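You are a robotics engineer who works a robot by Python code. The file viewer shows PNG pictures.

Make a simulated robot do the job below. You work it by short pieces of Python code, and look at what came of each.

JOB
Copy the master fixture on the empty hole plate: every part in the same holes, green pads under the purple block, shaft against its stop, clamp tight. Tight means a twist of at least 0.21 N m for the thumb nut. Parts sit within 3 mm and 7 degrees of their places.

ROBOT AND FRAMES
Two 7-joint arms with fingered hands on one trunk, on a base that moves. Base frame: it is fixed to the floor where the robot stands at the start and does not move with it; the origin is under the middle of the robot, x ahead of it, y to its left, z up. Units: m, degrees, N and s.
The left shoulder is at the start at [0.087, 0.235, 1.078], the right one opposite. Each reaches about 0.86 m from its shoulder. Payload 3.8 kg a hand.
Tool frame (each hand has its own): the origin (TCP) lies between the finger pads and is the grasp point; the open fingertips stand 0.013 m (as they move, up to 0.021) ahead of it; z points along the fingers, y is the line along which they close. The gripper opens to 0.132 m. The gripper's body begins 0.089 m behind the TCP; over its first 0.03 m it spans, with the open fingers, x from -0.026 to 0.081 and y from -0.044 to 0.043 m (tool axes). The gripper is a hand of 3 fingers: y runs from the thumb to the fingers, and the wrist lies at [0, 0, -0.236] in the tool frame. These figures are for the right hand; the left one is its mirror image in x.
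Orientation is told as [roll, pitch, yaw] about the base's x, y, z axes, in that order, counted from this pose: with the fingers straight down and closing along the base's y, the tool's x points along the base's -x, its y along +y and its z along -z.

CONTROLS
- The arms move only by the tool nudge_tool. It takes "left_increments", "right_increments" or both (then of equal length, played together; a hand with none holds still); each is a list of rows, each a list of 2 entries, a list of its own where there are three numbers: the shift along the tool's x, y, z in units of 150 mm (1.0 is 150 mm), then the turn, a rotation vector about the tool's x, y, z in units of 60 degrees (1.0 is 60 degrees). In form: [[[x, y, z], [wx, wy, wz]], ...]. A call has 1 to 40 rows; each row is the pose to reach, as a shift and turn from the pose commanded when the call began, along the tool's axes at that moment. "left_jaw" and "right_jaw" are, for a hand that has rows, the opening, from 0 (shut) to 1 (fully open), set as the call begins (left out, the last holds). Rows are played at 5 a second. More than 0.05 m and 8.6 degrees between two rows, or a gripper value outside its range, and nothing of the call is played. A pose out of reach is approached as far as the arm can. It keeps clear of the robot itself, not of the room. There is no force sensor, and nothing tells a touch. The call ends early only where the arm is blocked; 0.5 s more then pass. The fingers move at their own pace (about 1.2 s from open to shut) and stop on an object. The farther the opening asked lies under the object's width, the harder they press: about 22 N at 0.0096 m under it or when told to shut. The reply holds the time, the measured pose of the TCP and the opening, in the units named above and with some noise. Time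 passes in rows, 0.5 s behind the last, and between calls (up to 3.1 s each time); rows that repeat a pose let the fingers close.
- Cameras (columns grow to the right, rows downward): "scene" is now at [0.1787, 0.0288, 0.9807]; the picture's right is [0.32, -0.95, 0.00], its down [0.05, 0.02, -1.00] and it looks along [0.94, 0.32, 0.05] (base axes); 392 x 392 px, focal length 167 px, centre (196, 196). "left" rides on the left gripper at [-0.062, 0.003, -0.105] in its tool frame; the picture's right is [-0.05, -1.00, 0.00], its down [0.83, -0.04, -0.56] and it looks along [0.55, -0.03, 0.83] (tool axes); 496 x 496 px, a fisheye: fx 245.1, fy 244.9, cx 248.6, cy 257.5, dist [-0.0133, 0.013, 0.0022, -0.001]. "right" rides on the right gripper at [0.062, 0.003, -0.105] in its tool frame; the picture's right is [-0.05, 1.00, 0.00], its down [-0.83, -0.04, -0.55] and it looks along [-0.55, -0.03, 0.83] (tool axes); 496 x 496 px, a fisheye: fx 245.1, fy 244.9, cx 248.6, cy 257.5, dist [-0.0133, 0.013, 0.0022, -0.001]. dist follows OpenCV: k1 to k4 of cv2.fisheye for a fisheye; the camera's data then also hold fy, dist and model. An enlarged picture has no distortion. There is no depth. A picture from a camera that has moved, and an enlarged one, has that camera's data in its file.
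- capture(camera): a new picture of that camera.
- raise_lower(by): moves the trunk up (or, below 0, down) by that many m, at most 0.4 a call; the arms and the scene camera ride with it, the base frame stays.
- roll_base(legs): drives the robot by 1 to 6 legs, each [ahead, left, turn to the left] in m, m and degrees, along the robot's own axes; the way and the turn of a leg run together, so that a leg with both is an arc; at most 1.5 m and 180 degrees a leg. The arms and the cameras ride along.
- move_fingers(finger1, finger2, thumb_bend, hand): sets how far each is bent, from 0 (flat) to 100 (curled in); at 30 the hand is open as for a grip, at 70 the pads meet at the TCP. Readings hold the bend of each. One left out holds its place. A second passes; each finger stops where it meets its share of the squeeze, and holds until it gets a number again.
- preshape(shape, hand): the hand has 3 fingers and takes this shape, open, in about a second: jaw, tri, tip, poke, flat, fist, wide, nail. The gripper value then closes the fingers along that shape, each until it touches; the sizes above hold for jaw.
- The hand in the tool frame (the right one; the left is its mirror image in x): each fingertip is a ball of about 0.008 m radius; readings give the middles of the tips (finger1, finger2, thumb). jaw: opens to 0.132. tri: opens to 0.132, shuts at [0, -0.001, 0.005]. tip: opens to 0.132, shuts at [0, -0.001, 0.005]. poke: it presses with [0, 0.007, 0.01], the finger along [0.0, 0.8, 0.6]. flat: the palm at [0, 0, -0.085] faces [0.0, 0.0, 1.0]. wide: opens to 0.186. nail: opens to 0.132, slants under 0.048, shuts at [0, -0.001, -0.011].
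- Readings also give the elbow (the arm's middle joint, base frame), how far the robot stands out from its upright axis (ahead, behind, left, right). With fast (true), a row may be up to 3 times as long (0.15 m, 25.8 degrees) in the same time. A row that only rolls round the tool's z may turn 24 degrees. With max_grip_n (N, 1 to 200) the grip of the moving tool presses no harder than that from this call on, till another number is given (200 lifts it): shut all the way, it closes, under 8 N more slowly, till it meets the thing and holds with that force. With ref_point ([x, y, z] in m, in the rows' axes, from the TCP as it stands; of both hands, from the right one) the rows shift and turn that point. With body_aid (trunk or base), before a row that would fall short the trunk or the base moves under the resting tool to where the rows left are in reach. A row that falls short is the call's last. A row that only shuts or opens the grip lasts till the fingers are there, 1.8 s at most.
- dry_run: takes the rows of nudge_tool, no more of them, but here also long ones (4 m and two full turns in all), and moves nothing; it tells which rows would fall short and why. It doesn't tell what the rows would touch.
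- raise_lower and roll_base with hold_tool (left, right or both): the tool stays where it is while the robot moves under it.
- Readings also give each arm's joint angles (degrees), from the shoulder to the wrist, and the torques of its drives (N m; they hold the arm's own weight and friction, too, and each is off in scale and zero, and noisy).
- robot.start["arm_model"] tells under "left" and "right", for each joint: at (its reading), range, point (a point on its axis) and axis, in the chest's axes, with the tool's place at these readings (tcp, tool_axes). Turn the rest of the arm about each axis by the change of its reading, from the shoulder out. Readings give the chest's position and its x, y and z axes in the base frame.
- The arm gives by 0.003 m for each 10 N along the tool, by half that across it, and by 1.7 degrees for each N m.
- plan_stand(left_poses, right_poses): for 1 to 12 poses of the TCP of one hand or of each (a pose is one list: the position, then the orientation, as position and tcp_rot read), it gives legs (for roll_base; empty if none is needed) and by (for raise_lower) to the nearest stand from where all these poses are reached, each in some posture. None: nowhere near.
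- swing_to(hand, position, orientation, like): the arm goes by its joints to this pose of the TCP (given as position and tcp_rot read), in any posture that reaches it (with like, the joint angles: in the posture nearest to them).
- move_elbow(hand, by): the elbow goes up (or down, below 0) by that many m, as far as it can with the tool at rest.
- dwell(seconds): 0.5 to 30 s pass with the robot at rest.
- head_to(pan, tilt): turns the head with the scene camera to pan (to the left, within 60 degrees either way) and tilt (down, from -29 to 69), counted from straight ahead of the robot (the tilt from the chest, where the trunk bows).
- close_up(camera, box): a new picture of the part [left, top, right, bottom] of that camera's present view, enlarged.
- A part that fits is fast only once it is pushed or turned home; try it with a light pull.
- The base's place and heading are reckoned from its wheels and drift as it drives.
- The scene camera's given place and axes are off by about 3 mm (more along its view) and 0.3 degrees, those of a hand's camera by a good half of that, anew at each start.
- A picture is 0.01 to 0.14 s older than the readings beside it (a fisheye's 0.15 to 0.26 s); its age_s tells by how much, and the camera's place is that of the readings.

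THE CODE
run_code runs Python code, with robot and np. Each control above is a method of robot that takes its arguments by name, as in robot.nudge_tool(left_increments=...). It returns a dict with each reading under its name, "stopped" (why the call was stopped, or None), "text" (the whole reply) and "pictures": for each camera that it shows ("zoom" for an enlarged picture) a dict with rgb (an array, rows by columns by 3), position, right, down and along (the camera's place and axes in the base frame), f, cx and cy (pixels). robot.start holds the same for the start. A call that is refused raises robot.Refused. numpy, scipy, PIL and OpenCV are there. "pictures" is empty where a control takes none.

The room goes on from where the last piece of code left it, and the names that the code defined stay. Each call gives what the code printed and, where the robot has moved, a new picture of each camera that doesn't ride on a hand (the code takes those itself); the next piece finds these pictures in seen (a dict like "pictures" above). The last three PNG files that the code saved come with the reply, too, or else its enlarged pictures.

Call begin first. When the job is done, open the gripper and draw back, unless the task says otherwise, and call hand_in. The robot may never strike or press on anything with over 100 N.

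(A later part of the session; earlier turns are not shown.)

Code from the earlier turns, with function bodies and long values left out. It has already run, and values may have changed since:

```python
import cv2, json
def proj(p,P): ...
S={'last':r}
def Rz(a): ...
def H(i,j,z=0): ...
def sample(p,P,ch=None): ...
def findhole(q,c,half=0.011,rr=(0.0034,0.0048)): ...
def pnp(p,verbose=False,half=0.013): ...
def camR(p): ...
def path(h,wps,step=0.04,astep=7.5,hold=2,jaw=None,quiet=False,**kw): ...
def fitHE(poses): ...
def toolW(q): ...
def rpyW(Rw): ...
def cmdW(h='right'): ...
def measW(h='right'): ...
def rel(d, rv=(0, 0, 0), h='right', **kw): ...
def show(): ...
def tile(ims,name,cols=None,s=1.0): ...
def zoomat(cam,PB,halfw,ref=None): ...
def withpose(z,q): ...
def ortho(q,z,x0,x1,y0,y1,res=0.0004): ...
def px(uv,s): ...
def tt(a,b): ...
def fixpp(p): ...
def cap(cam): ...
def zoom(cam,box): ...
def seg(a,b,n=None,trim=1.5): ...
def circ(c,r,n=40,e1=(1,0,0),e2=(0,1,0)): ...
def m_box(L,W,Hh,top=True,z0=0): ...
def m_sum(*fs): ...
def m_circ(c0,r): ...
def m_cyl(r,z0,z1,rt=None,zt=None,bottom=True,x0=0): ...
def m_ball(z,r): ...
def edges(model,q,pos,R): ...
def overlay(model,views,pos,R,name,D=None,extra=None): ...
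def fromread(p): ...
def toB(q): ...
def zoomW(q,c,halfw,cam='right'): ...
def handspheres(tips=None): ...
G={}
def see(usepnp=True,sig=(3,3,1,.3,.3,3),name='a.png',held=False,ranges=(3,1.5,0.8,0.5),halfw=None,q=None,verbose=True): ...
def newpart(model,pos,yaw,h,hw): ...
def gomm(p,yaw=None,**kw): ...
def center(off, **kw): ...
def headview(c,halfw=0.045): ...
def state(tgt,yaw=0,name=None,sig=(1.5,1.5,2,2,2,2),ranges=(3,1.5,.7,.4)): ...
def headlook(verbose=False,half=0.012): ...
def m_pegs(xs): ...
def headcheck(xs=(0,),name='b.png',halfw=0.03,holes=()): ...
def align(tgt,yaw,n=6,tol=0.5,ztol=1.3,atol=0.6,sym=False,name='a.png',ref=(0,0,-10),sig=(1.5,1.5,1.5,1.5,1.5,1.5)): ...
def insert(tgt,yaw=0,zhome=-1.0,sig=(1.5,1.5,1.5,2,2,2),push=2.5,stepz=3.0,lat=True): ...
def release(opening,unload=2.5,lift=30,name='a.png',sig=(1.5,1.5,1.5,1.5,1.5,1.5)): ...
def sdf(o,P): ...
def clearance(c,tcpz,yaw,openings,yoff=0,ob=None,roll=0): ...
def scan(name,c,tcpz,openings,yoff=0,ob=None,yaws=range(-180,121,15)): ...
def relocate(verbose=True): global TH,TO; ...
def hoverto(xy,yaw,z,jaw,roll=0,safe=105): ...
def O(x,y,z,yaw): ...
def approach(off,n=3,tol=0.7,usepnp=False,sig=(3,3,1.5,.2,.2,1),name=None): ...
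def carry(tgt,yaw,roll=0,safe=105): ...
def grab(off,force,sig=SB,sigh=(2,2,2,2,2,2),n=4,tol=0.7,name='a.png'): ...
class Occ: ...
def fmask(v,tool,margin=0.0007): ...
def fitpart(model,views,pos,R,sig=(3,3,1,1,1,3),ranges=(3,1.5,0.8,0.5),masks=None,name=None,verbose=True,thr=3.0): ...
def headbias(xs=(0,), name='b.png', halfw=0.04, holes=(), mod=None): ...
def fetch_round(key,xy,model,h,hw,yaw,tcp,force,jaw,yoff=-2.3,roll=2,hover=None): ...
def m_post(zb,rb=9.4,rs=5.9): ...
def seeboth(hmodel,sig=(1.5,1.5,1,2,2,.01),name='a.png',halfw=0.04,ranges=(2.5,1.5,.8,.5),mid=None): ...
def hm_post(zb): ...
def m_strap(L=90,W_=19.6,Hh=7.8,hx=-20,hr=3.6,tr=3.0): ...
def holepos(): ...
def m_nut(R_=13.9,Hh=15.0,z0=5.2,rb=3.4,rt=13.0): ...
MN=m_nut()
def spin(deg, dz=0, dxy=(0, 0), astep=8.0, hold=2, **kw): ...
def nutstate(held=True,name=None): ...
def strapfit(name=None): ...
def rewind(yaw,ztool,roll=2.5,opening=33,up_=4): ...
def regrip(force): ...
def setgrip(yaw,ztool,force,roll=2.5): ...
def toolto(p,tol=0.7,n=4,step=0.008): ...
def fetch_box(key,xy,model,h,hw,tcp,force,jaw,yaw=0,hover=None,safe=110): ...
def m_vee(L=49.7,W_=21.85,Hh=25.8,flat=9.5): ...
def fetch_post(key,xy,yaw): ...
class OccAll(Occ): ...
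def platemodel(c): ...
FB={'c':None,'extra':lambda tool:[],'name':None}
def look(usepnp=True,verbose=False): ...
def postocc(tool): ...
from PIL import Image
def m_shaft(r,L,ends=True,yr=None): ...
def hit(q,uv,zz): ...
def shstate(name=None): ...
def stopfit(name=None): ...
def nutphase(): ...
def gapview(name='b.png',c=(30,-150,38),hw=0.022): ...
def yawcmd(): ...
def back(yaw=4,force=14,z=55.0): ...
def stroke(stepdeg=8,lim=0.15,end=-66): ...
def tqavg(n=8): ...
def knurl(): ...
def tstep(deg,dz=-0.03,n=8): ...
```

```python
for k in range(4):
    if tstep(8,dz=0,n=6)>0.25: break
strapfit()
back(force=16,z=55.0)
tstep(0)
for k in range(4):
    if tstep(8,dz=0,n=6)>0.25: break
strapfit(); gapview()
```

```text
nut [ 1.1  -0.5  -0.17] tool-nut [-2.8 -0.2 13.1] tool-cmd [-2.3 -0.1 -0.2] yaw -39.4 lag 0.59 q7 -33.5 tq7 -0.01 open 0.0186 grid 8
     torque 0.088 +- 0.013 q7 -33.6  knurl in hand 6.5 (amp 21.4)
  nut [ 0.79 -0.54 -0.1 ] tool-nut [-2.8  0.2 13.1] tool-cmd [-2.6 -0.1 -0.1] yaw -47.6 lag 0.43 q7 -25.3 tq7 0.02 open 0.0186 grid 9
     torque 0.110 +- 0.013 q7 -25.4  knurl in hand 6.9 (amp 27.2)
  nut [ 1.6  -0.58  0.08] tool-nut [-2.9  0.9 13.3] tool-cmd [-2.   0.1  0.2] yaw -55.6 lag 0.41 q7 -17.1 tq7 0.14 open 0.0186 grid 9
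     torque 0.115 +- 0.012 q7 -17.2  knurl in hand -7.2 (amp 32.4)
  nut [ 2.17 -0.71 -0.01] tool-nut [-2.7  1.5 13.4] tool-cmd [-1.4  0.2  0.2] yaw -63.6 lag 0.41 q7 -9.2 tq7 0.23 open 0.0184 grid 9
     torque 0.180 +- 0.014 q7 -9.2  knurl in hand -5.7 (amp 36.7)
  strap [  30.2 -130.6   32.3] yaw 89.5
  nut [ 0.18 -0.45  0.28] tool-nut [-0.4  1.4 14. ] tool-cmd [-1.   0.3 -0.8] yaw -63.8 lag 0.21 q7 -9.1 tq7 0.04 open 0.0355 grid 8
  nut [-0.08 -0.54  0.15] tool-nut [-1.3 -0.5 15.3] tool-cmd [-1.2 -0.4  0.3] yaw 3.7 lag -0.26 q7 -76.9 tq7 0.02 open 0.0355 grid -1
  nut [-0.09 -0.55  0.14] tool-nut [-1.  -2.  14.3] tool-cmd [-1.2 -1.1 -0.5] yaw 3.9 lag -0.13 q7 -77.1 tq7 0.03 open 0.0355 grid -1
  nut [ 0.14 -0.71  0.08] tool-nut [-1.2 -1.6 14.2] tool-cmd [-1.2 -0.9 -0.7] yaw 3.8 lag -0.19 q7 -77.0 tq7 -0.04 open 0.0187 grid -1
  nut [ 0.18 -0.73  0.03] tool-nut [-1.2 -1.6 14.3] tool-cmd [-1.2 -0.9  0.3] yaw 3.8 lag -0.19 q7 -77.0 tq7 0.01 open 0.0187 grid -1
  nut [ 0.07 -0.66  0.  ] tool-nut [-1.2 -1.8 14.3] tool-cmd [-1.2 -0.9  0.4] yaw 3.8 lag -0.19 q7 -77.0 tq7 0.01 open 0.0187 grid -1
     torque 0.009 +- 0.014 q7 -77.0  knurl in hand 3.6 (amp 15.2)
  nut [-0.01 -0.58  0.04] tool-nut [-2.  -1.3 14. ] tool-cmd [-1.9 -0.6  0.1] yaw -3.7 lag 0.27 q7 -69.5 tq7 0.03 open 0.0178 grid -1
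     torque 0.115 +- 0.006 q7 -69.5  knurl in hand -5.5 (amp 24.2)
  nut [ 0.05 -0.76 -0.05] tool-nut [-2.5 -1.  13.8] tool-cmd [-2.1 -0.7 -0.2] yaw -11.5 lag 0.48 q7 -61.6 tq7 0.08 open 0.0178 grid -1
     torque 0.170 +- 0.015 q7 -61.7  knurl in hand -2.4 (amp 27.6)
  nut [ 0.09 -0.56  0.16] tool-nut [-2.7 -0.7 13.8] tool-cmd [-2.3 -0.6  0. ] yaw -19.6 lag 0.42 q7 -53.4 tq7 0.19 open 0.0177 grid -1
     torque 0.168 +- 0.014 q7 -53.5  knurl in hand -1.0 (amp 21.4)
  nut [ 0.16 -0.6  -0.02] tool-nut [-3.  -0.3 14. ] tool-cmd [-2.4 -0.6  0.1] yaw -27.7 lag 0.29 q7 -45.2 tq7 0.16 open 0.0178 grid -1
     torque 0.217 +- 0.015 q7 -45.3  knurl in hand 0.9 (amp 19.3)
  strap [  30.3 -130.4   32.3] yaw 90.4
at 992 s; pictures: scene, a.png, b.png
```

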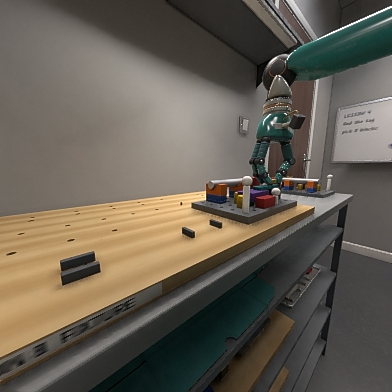

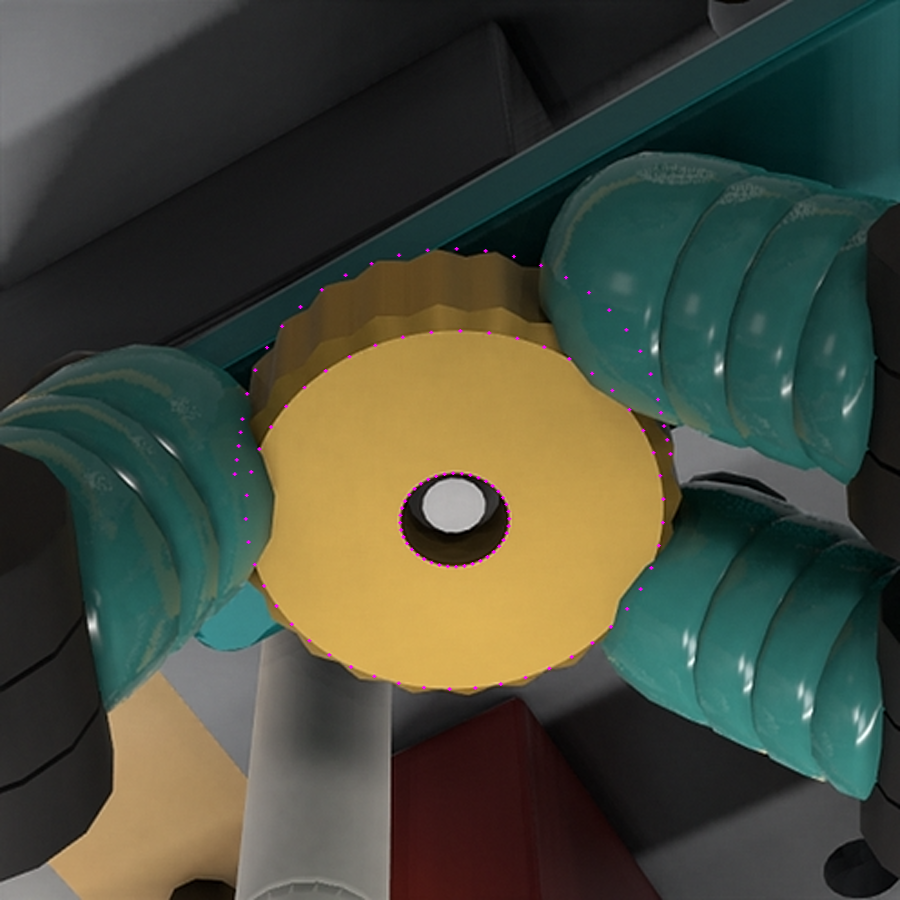

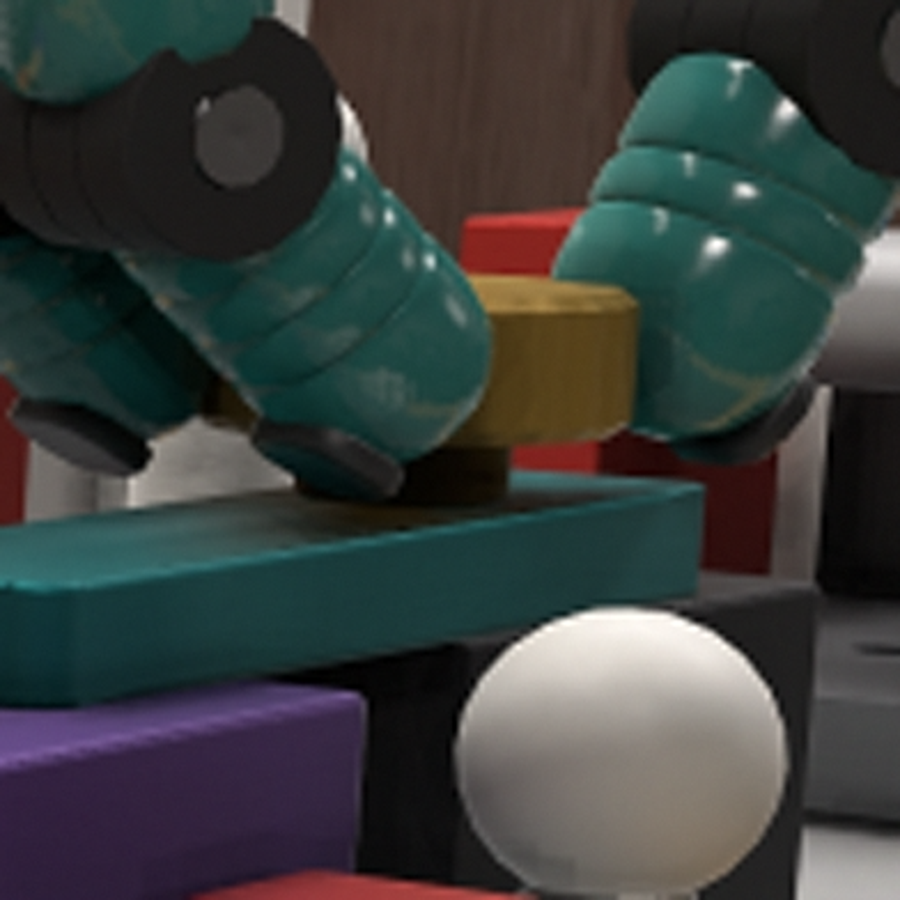

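```python
regrip(22); tstep(0,n=6)
for k in range(4):
    if tstep(8,dz=0,n=8)>0.33: break
strapfit(); gapview()
```

```text
nut [ 0.39 -0.59 -0.07] tool-nut [-3.3 -0.4 13.9] tool-cmd [-2.5 -0.7 -0.1] yaw -27.7 lag 0.31 q7 -45.4 tq7 0.22 open 0.0179 grid -1
  nut [ 0.43 -0.63 -0.19] tool-nut [-3.3 -0.3 14. ] tool-cmd [-2.5 -0.7 -0.1] yaw -27.7 lag 0.32 q7 -45.4 tq7 0.22 open 0.0179 grid -1
     torque 0.230 +- 0.010 q7 -45.4  knurl in hand 0.6 (amp 24.0)
  nut [ 0.4  -0.72 -0.28] tool-nut [-3.2  0.2 13.8] tool-cmd [-2.4 -0.7 -0.4] yaw -35.5 lag 0.48 q7 -37.2 tq7 0.26 open 0.0179 grid 8
     torque 0.244 +- 0.007 q7 -37.2  knurl in hand 0.8 (amp 25.1)
  nut [ 0.4  -0.64 -0.18] tool-nut [-3.1  0.7 13.8] tool-cmd [-2.3 -0.6 -0.3] yaw -43.5 lag 0.47 q7 -29.1 tq7 0.27 open 0.0185 grid 10
     torque 0.242 +- 0.009 q7 -29.2  knurl in hand 1.7 (amp 26.7)
  nut [ 0.72 -0.57 -0.11] tool-nut [-3.   1.1 13.7] tool-cmd [-2.  -0.5 -0.4] yaw -51.6 lag 0.36 q7 -21.0 tq7 0.32 open 0.0186 grid 9
     torque 0.270 +- 0.018 q7 -21.0  knurl in hand 2.4 (amp 31.1)
  nut [ 0.87 -0.44  0.11] tool-nut [-3.   1.5 13.9] tool-cmd [-2.  -0.4  0. ] yaw -59.4 lag 0.60 q7 -13.3 tq7 0.27 open 0.0181 grid 9
     torque 0.298 +- 0.011 q7 -13.2  knurl in hand 4.9 (amp 33.5)
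  strap [  30.1 -130.8   32.3] yaw 90.2
at 1015 s; pictures: scene, a.png, b.png
```

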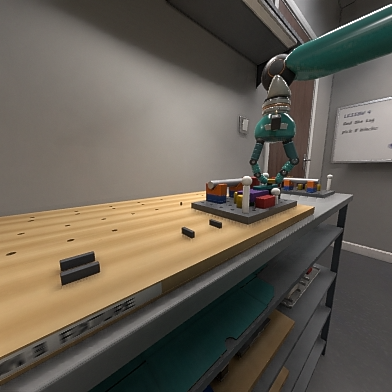

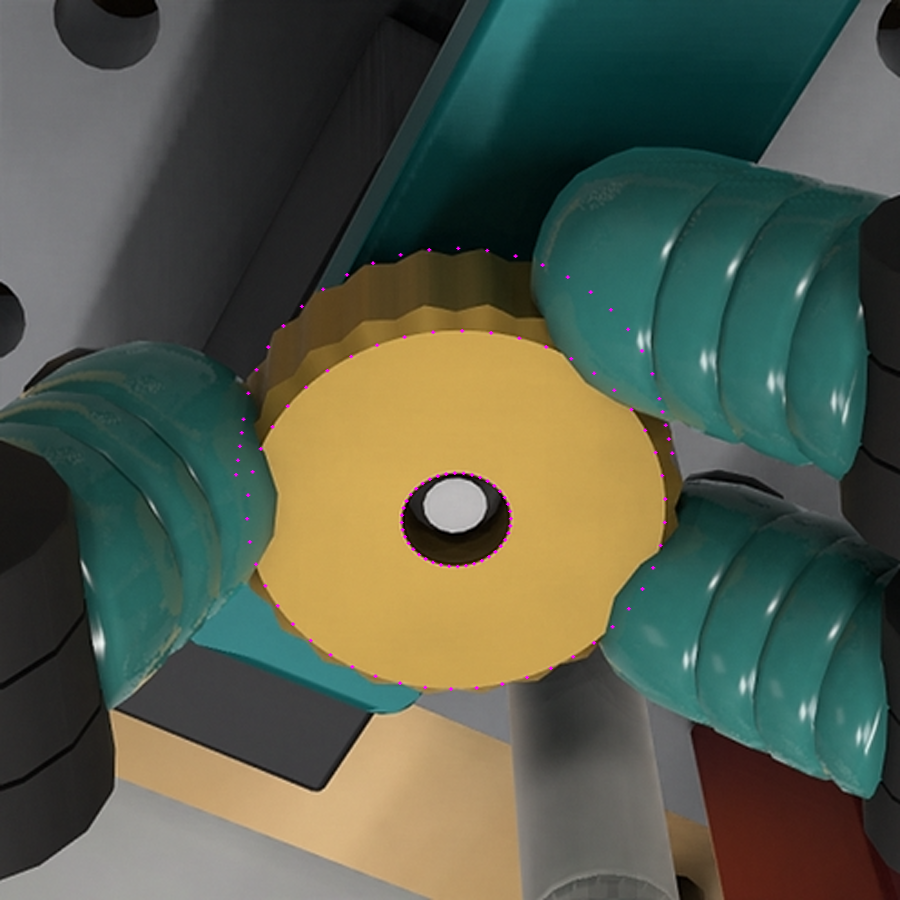

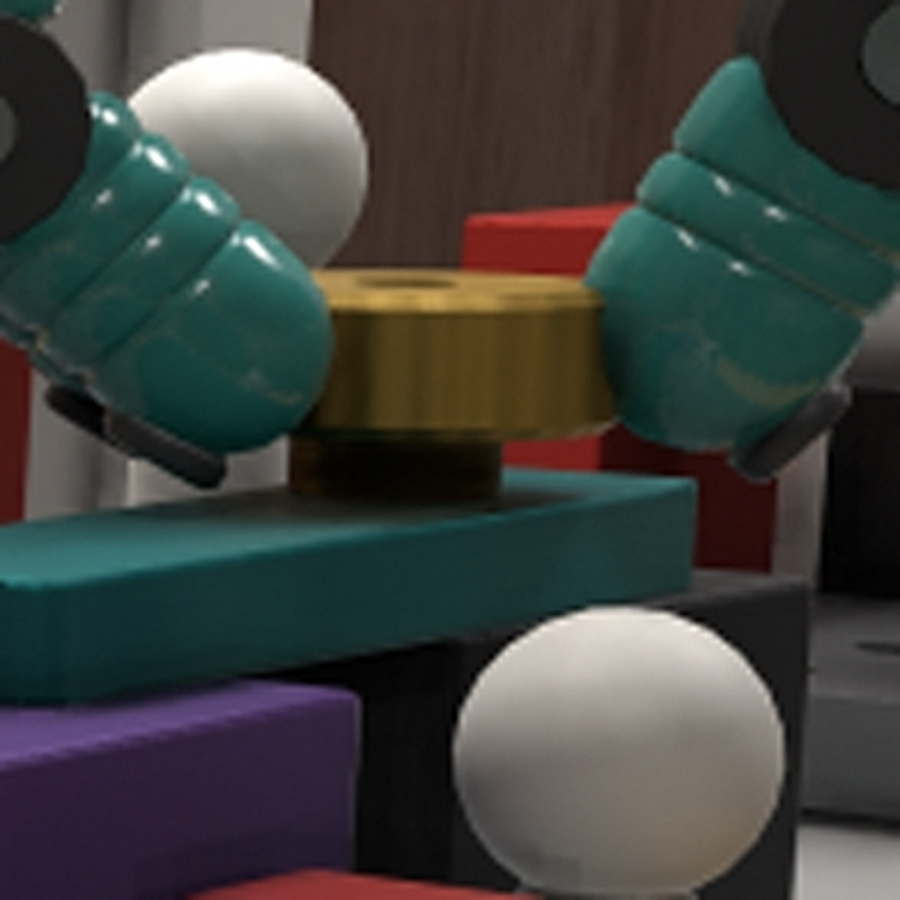

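```python
back(force=24,z=54.8)
tstep(0)
for k in range(6):
    if tstep(8,dz=0,n=8)>0.35: break
strapfit(); gapview()
```

```text
nut [ 0.1 -0.4  0.2] tool-nut [-2.   1.9 15.3] tool-cmd [-1.8  0.  -0.5] yaw -59.7 lag 0.27 q7 -13.0 tq7 0.12 open 0.0368 grid 8
  nut [-0.01 -0.66 -0.12] tool-nut [-2.2 -2.2 16. ] tool-cmd [-1.5 -1.5 -0.1] yaw 4.1 lag 0.07 q7 -77.4 tq7 0.05 open 0.0368 grid -1
  nut [-0.06 -0.6  -0.25] tool-nut [-1.3 -1.5 16. ] tool-cmd [-1.7 -0.9  0.4] yaw 4.3 lag 0.25 q7 -77.1 tq7 0.06 open 0.0368 grid -1
  nut [-0.05 -0.55 -0.21] tool-nut [-1.2 -1.6 14.9] tool-cmd [-1.9 -0.7 -0.2] yaw 4.2 lag 0.23 q7 -77.1 tq7 0.05 open 0.0368 grid -1
  nut [-0.04 -0.67 -0.26] tool-nut [-1.2 -1.5 14.3] tool-cmd [-1.8 -0.8 -0.8] yaw 4.3 lag 0.26 q7 -77.1 tq7 0.02 open 0.0187 grid -1
  nut [ 0.04 -0.68 -0.31] tool-nut [-1.2 -1.5 14.4] tool-cmd [-1.8 -0.8  0.2] yaw 4.3 lag 0.25 q7 -77.1 tq7 0.07 open 0.0187 grid -1
  nut [ 0.08 -0.68 -0.34] tool-nut [-1.2 -1.5 14.3] tool-cmd [-1.7 -0.8  0.1] yaw 4.3 lag 0.26 q7 -77.1 tq7 0.07 open 0.0187 grid -1
     torque 0.066 +- 0.011 q7 -77.1  knurl in hand 3.0 (amp 15.1)
  nut [ 0.26 -0.55 -0.33] tool-nut [-1.7 -1.6 14.2] tool-cmd [-1.9 -0.9 -0. ] yaw -3.4 lag 0.56 q7 -69.4 tq7 0.17 open 0.0186 grid -1
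     torque 0.240 +- 0.009 q7 -69.5  knurl in hand -5.0 (amp 17.5)
  nut [ 2.27 -0.5   0.18] tool-nut [-3.9 -0.7 14. ] tool-cmd [-1.9 -0.3  0.3] yaw -11.4 lag 0.57 q7 -61.5 tq7 0.09 open 0.0183 grid -1
     torque 0.133 +- 0.010 q7 -61.6  knurl in hand 4.7 (amp 20.4)
  nut [ 3.06 -0.58 -0.27] tool-nut [-4.6 -0.1 14.5] tool-cmd [-1.7 -0.3  0.4] yaw -19.5 lag 0.46 q7 -53.2 tq7 0.16 open 0.0181 grid -1
     torque 0.198 +- 0.012 q7 -53.3  knurl in hand -5.0 (amp 13.2)
  nut [ 2.49 -0.69 -0.46] tool-nut [-5.1  0.4 14.5] tool-cmd [-2.8 -0.5  0.1] yaw -27.3 lag 0.73 q7 -45.6 tq7 0.23 open 0.0176 grid -1
     torque 0.265 +- 0.009 q7 -45.7  knurl in hand 0.1 (amp 9.3)
  nut [ 3.68 -0.65  0.49] tool-nut [-6.5  1.9 13.7] tool-cmd [-3.2  0.4  0.3] yaw -35.6 lag 0.40 q7 -37.0 tq7 0.21 open 0.017 grid 8
     torque 0.209 +- 0.011 q7 -37.0  knurl in hand 4.1 (amp 7.9)
  nut [ 3.81 -0.62  0.46] tool-nut [-6.9  3.5 13.6] tool-cmd [-3.7  1.1  0.2] yaw -43.3 lag 0.70 q7 -28.8 tq7 0.28 open 0.0172 grid 9
     torque 0.274 +- 0.011 q7 -28.8  knurl in hand 6.4 (amp 11.7)
  strap [  30.2 -130.4   32.3] yaw 88.3
at 1057 s; pictures: scene, a.png, b.png
```

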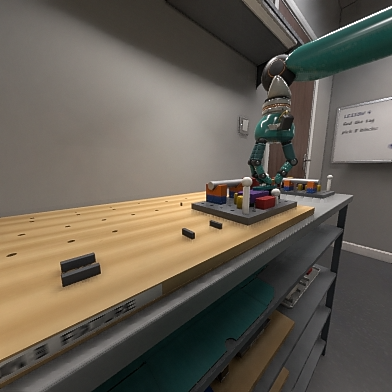

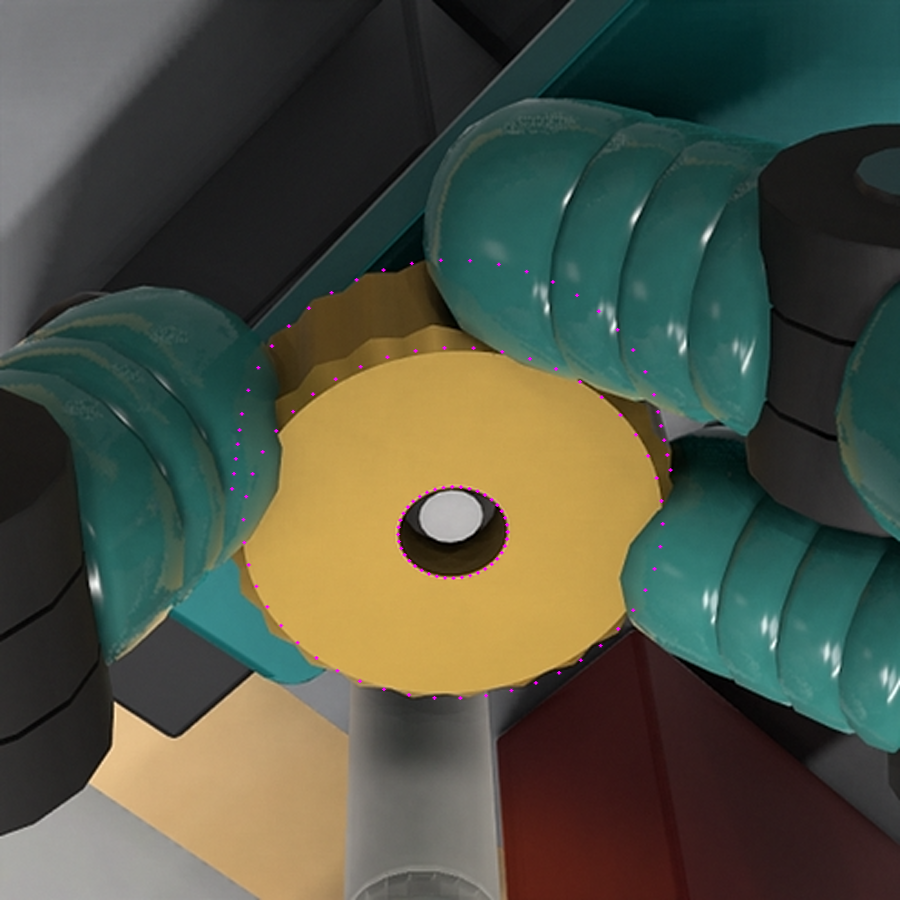

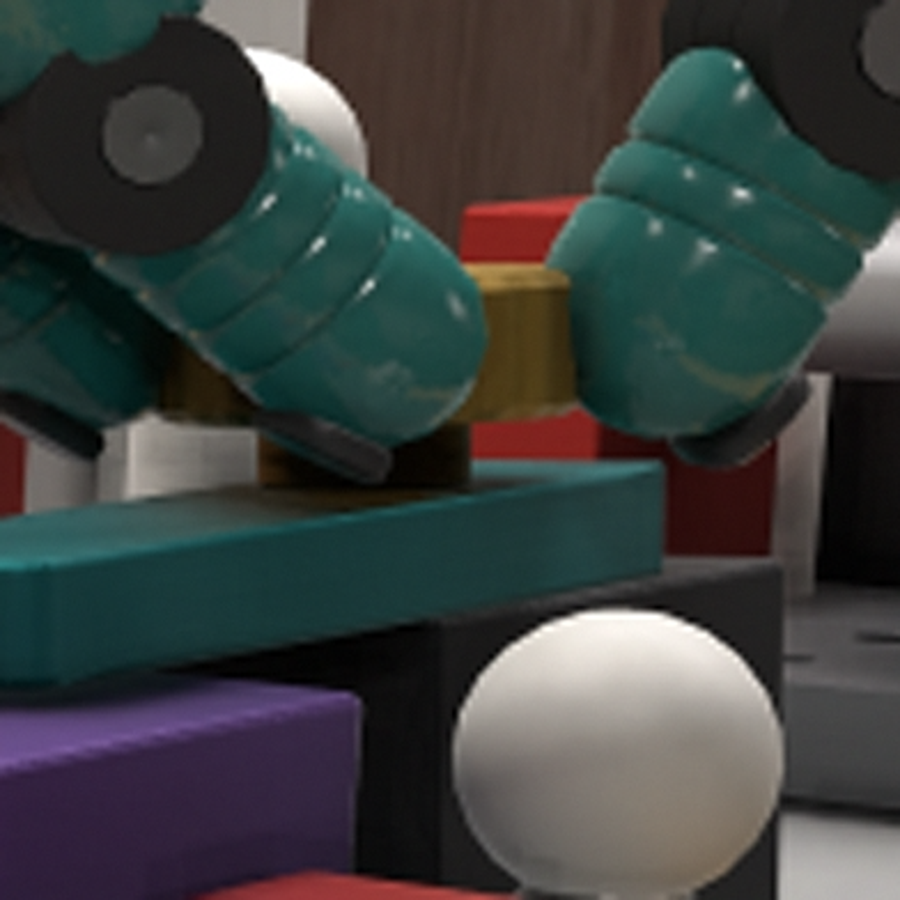

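```python
rel((0,0,0),jaw=0,hold=4,max_grip_n=6,quiet=True); nutstate()
rel((0,0,0),jaw=42/132,hold=6,quiet=True)
newpart(MN,[31,-150.2,40.2],0,16,28)
see(True,sig=(2,2,1.5,.3,.3,.01),name=None,verbose=False); nutstate(held=False)
rel((0,0,22),step=0.008,quiet=True)
nutstate(held=False,name='a.png'); strapfit('c.png'); gapview(hw=0.04,c=(30,-150,30))
```

```text
nut [ 3.18 -0.88  0.3 ] tool-nut [-5.7  3.9 14.5] tool-cmd [-3.1  1.2  1. ] yaw -43.6 lag 0.43 q7 -28.5 tq7 0.08 open 0.0184 grid 8
  nut [ 0.18 -0.79 -0.37] tool-nut [-2.4  2.6 14.2] tool-cmd [-2.9 -0.1 -0. ] yaw -43.7 lag 0.25 q7 -28.5 tq7 0.03 open 0.0414 grid -1
  nut [ 0.2  -0.54 -0.18] tool-nut [-2.6  2.7 36.2] tool-cmd [-3.   0.3  0.1] yaw -43.7 lag 0.30 q7 -28.7 tq7 0.02 open 0.0414 grid 8
  strap [  30.4 -130.7   32.3] yaw 92.5
at 1062 s; pictures: scene, a.png, c.png, b.png
```

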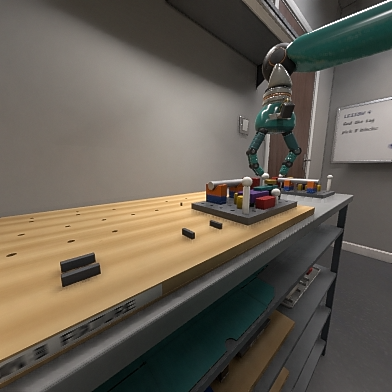

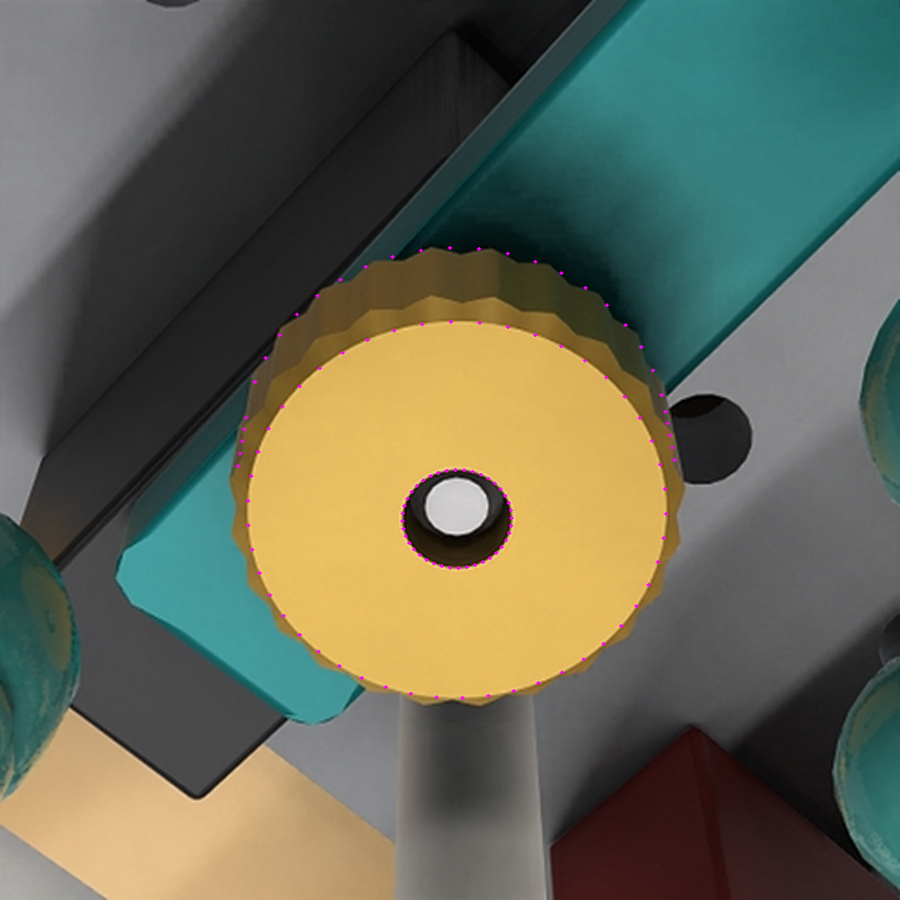

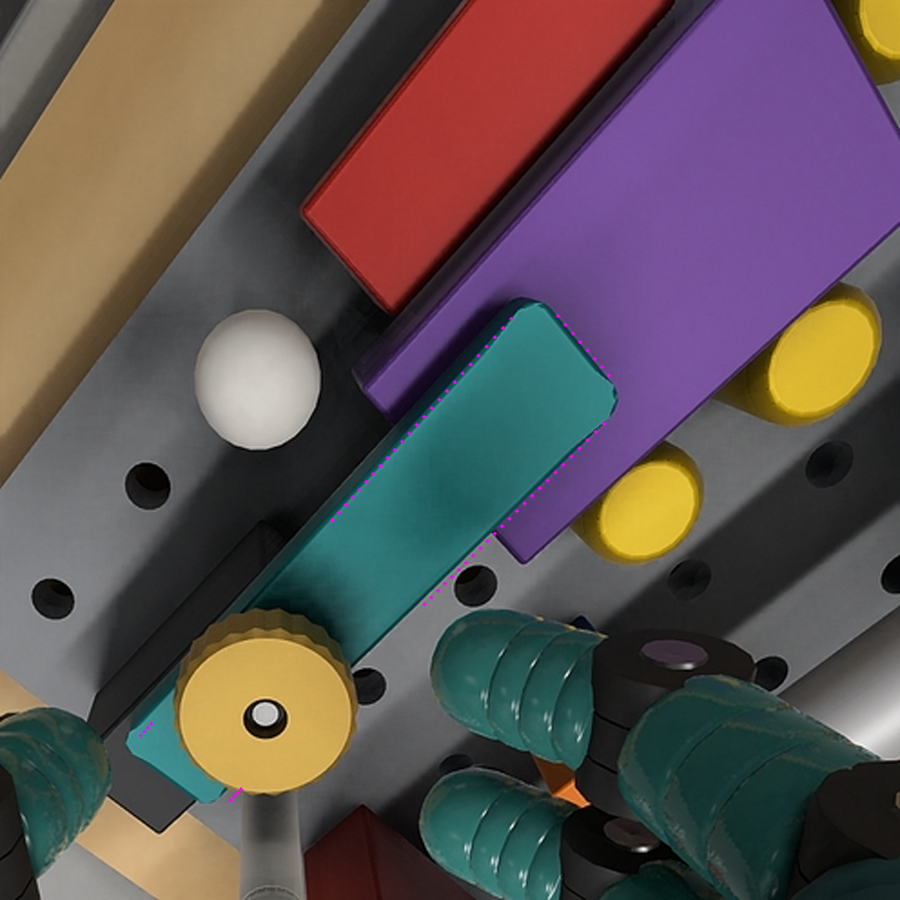

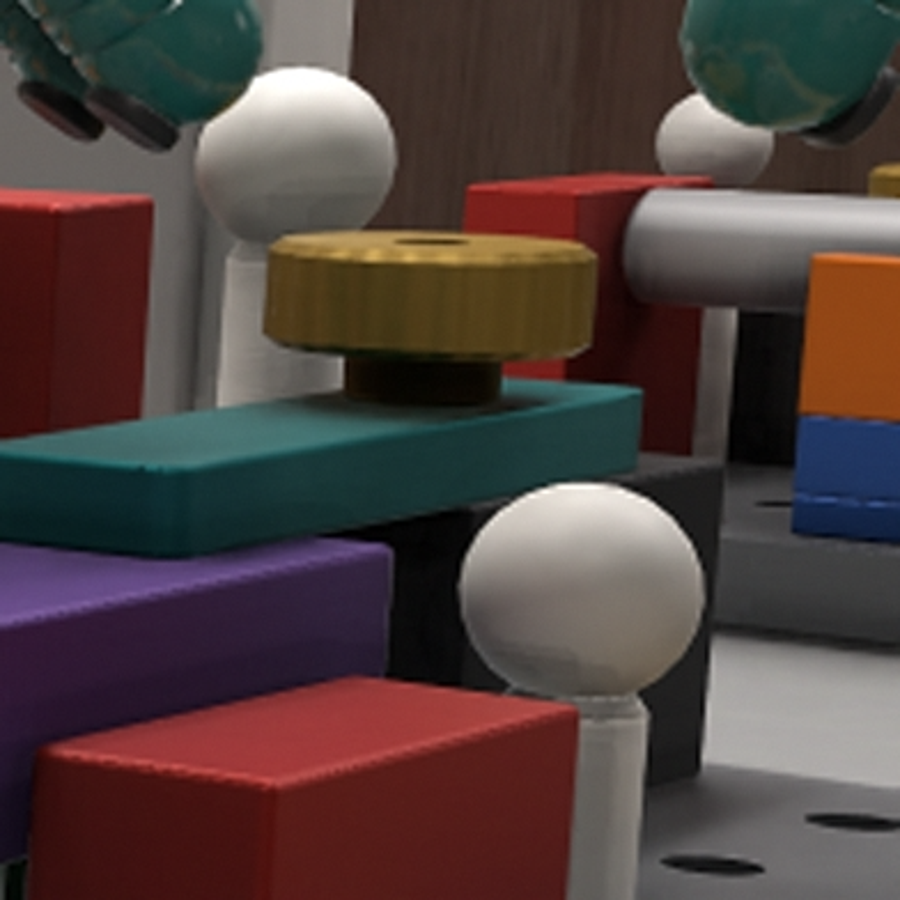

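```python
spin(-12-yawcmd()); print('after ccw',tqavg(10))
B0=[]
for k in range(7):
    spin(-6); t=tqavg(10); B0.append(t[0]); print(round(yawcmd(),1),np.round(t,3))
print(np.mean(B0))
```

```text
after ccw (np.float64(0.038), np.float64(0.010178408519999576), np.float64(-61.29999999999999))
-18.0 [  0.013   0.007 -55.2  ]
-24.0 [  0.02    0.009 -49.2  ]
-30.0 [  0.025   0.009 -43.3  ]
-36.0 [  0.042   0.008 -36.8  ]
-42.0 [  0.007   0.008 -30.8  ]
-48.0 [  0.011   0.008 -24.9  ]
-54.0 [  0.01    0.008 -18.8  ]
0.018285714285714287
at 1109 s; pictures: scene
```

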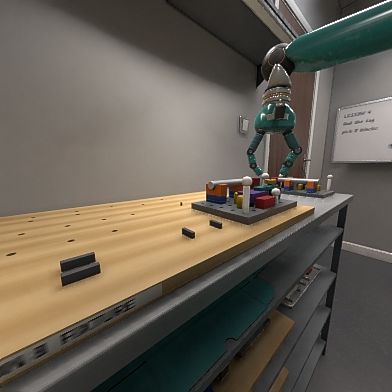

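```python
spin(-22-yawcmd()); nutstate(held=False); k0=knurl(); print('knurl world',(k0[0]+rpyW(G['tool'][1])[2])%15,k0)
rel((0,0,0),jaw=37/132,hold=3,quiet=True)
for k in range(6):
    want=np.r_[G['pos'][:2]*1000+O(0.5,-1.8,0,-22)[:2],54.0]; d=want-G['tool'][0]*1000
    if np.abs(d).max()<0.6: break
    rel(np.sign(d)*np.maximum(np.abs(d)*0.5,np.abs(d)-0.5),quiet=True,step=0.008); nutstate(held=False)
regrip(24)
def hoff(): return (Rz(-rpyW(G['tool'][1])[2])@((G['tool'][0]-G['pos'])*1000)).round(1)
rel((0,0,-0.6),quiet=True); tstep(0,n=6); print(hoff(),S['last']['right_fingertips'])
for k in range(8):
    t=tstep(5,dz=0,n=8); h=hoff(); print('       hand offset',h,S['last']['right_fingertips'])
    if t>0.36 or h[0]<-3.2 or abs(G['pos'][0]*1000-30.2)>1.8: break
gapview()
```

```text
nut [ 0.23 -0.39 -0.13] tool-nut [-1.4 -0.1 35.1] tool-cmd [-1.8 -0.6 -0.9] yaw -22.0 lag -0.02 q7 -51.4 tq7 0.01 open 0.0414 grid 8
knurl world 4.28792178839112 (np.float64(-3.696449657962669), np.float64(16.745968186526206))
  nut [ 0.16 -0.71 -0.27] tool-nut [-1.6 -0.5 15.7] tool-cmd [-2.8 -0.1  0.1] yaw -21.7 lag 0.31 q7 -51.4 tq7 0.02 open 0.0386 grid -1
  nut [ 0.28 -0.41 -0.01] tool-nut [ 0.3 -1.3 14.5] tool-cmd [-1.6  0.3  0.1] yaw -21.7 lag 0.34 q7 -51.4 tq7 0.03 open 0.0386 grid 8
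  nut [ 0.27 -0.4  -0.07] tool-nut [ 0.2 -1.4 14.5] tool-cmd [-1.8  0.2  0. ] yaw -21.7 lag 0.29 q7 -51.4 tq7 -0.02 open 0.0203 grid 8
  nut [ 0.29 -0.45 -0.09] tool-nut [ 0.2 -1.3 14.5] tool-cmd [-1.8  0.2  0.6] yaw -21.7 lag 0.29 q7 -51.4 tq7 -0.03 open 0.0203 grid 8
     torque -0.000 +- 0.013 q7 -51.4  knurl in hand -3.7 (amp 14.7)
[ 0.7 -1.2 14.5] [[0.0122, 0.0172, 0.0046], [-0.0126, 0.015, 0.0057], [-0.0003, -0.0189, 0.0036]]
  nut [ 0.25 -0.62 -0.23] tool-nut [-0.  -1.4 14.2] tool-cmd [-1.9  0.   0.2] yaw -26.8 lag 0.21 q7 -46.4 tq7 0.11 open 0.0201 grid -1
     torque 0.121 +- 0.005 q7 -46.5  knurl in hand 0.2 (amp 17.8)
       hand offset [ 0.6 -1.2 14.2] [[0.0121, 0.0158, 0.0057], [-0.0123, 0.0171, 0.006], [-0.0003, -0.0189, 0.0036]]
  nut [ 0.46 -0.62 -0.3 ] tool-nut [-0.1 -1.3 14.5] tool-cmd [-1.7  0.1  0.3] yaw -31.3 lag 0.69 q7 -41.8 tq7 0.15 open 0.0203 grid 8
     torque 0.215 +- 0.011 q7 -41.9  knurl in hand 4.3 (amp 14.4)
       hand offset [ 0.6 -1.2 14.5] [[0.0121, 0.0158, 0.0057], [-0.0123, 0.0171, 0.006], [-0.0003, -0.0189, 0.0036]]
  nut [ 0.27 -0.48 -0.23] tool-nut [-0.7 -1.1 14.2] tool-cmd [-2.3  0.4  0.2] yaw -36.4 lag 0.61 q7 -36.3 tq7 0.22 open 0.0194 grid 8
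     torque 0.285 +- 0.010 q7 -36.3  knurl in hand -5.8 (amp 21.2)
       hand offset [ 0.1 -1.3 14.2] [[0.0121, 0.0158, 0.0057], [-0.0123, 0.0171, 0.006], [-0.0003, -0.0189, 0.0036]]
  nut [ 0.38 -0.62 -0.37] tool-nut [-0.9 -1.1 14.4] tool-cmd [-2.3  0.2  0.2] yaw -41.2 lag 0.79 q7 -31.7 tq7 0.33 open 0.0194 grid 10
     torque 0.320 +- 0.006 q7 -31.7  knurl in hand -4.1 (amp 22.1)
       hand offset [ 0.  -1.4 14.4] [[0.0121, 0.0158, 0.0057], [-0.0123, 0.0171, 0.006], [-0.0003, -0.0189, 0.0036]]
  nut [ 0.41 -0.71 -0.39] tool-nut [-1.  -1.  14.4] tool-cmd [-2.3  0.1  0.2] yaw -46.4 lag 0.64 q7 -26.4 tq7 0.33 open 0.0194 grid 10
     torque 0.320 +- 0.009 q7 -26.4  knurl in hand -3.6 (amp 24.2)
       hand offset [ 0.1 -1.4 14.4] [[0.0121, 0.0158, 0.0057], [-0.0123, 0.0171, 0.006], [-0.0003, -0.0189, 0.0036]]
  nut [ 0.37 -0.52 -0.08] tool-nut [-1.1 -1.  14.2] tool-cmd [-2.3  0.3  0.3] yaw -51.1 lag 0.93 q7 -21.9 tq7 0.37 open 0.0195 grid 9
     torque 0.375 +- 0.011 q7 -21.9  knurl in hand -2.8 (amp 25.7)
       hand offset [ 0.1 -1.5 14.2] [[0.0121, 0.0158, 0.0057], [-0.0123, 0.0171, 0.006], [-0.0003, -0.0189, 0.0036]]
at 1149 s; pictures: scene, a.png, b.png
```

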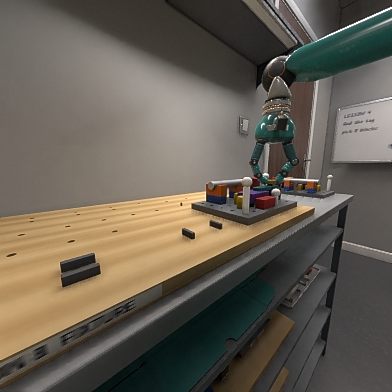

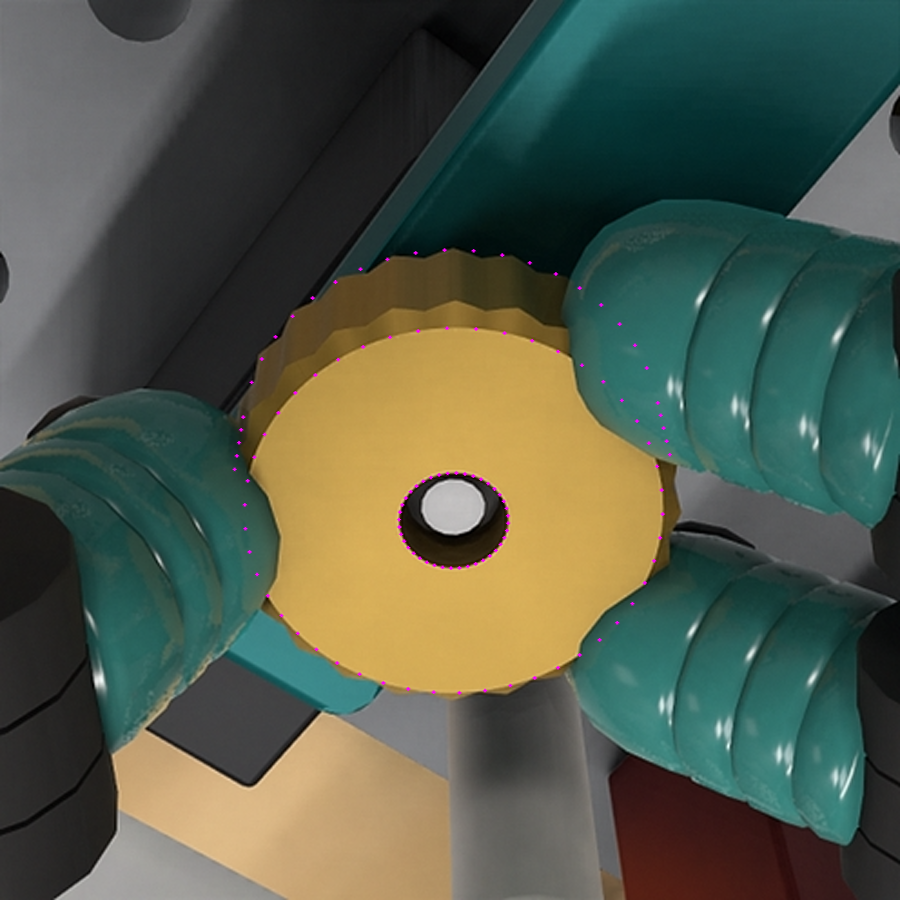

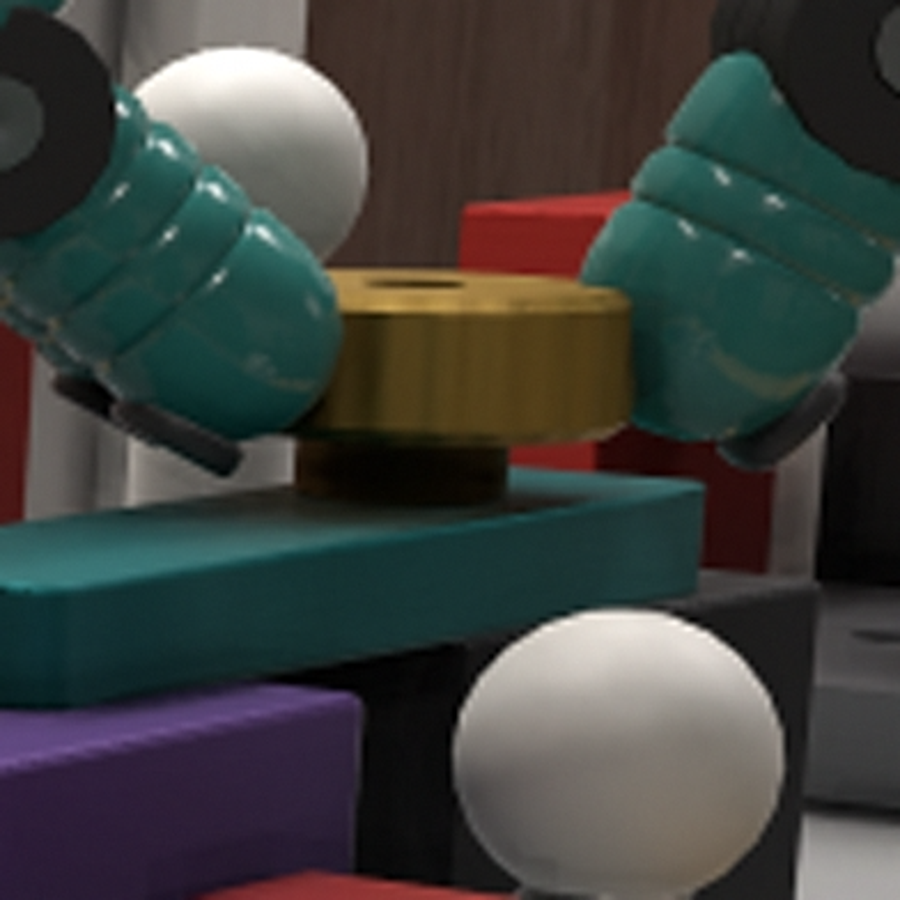

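```python
rel((0,0,0),jaw=42/132,hold=7,quiet=True); nutstate(held=False)
rel((0,0,25),step=0.008,quiet=True); nutstate(held=False); k0=knurl(); print('knurl world',(k0[0]+rpyW(G['tool'][1])[2])%15)
hoverto((110,-110),0,125,110,safe=125)
FB['c']=np.array([.06,-.1,0]); FB['name']=None
q=look(True); print(q['n'])
z=zoomW(q,np.array([.06,-.09,.02]),0.12); Image.fromarray(z['rgb']).resize((1000,1000),Image.LANCZOS).save('a.png')
Image.fromarray(q['rgb']).resize((992,992)).save('b.png')
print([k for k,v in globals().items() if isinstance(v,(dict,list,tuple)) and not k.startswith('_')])
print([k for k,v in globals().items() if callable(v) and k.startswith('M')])
```

```text
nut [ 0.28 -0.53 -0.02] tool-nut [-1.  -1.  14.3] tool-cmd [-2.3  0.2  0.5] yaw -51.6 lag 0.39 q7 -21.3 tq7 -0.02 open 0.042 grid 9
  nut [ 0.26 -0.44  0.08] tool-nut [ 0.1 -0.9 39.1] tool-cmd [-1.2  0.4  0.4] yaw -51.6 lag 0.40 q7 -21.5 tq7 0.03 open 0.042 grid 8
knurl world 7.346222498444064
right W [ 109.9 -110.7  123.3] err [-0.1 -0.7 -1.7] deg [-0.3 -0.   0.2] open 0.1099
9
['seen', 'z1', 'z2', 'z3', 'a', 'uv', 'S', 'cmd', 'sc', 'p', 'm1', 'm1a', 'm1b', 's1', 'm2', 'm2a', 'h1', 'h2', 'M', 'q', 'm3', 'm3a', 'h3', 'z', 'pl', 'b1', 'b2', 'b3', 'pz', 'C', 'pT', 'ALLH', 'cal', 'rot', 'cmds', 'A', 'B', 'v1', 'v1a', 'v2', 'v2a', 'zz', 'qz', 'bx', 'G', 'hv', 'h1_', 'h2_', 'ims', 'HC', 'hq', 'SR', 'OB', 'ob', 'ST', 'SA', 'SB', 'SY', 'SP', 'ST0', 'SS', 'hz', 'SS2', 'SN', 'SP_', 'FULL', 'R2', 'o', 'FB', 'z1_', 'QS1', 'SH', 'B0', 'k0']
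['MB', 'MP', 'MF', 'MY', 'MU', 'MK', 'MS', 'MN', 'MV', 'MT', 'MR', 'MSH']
at 1156 s; pictures: scene, a.png, b.png
```

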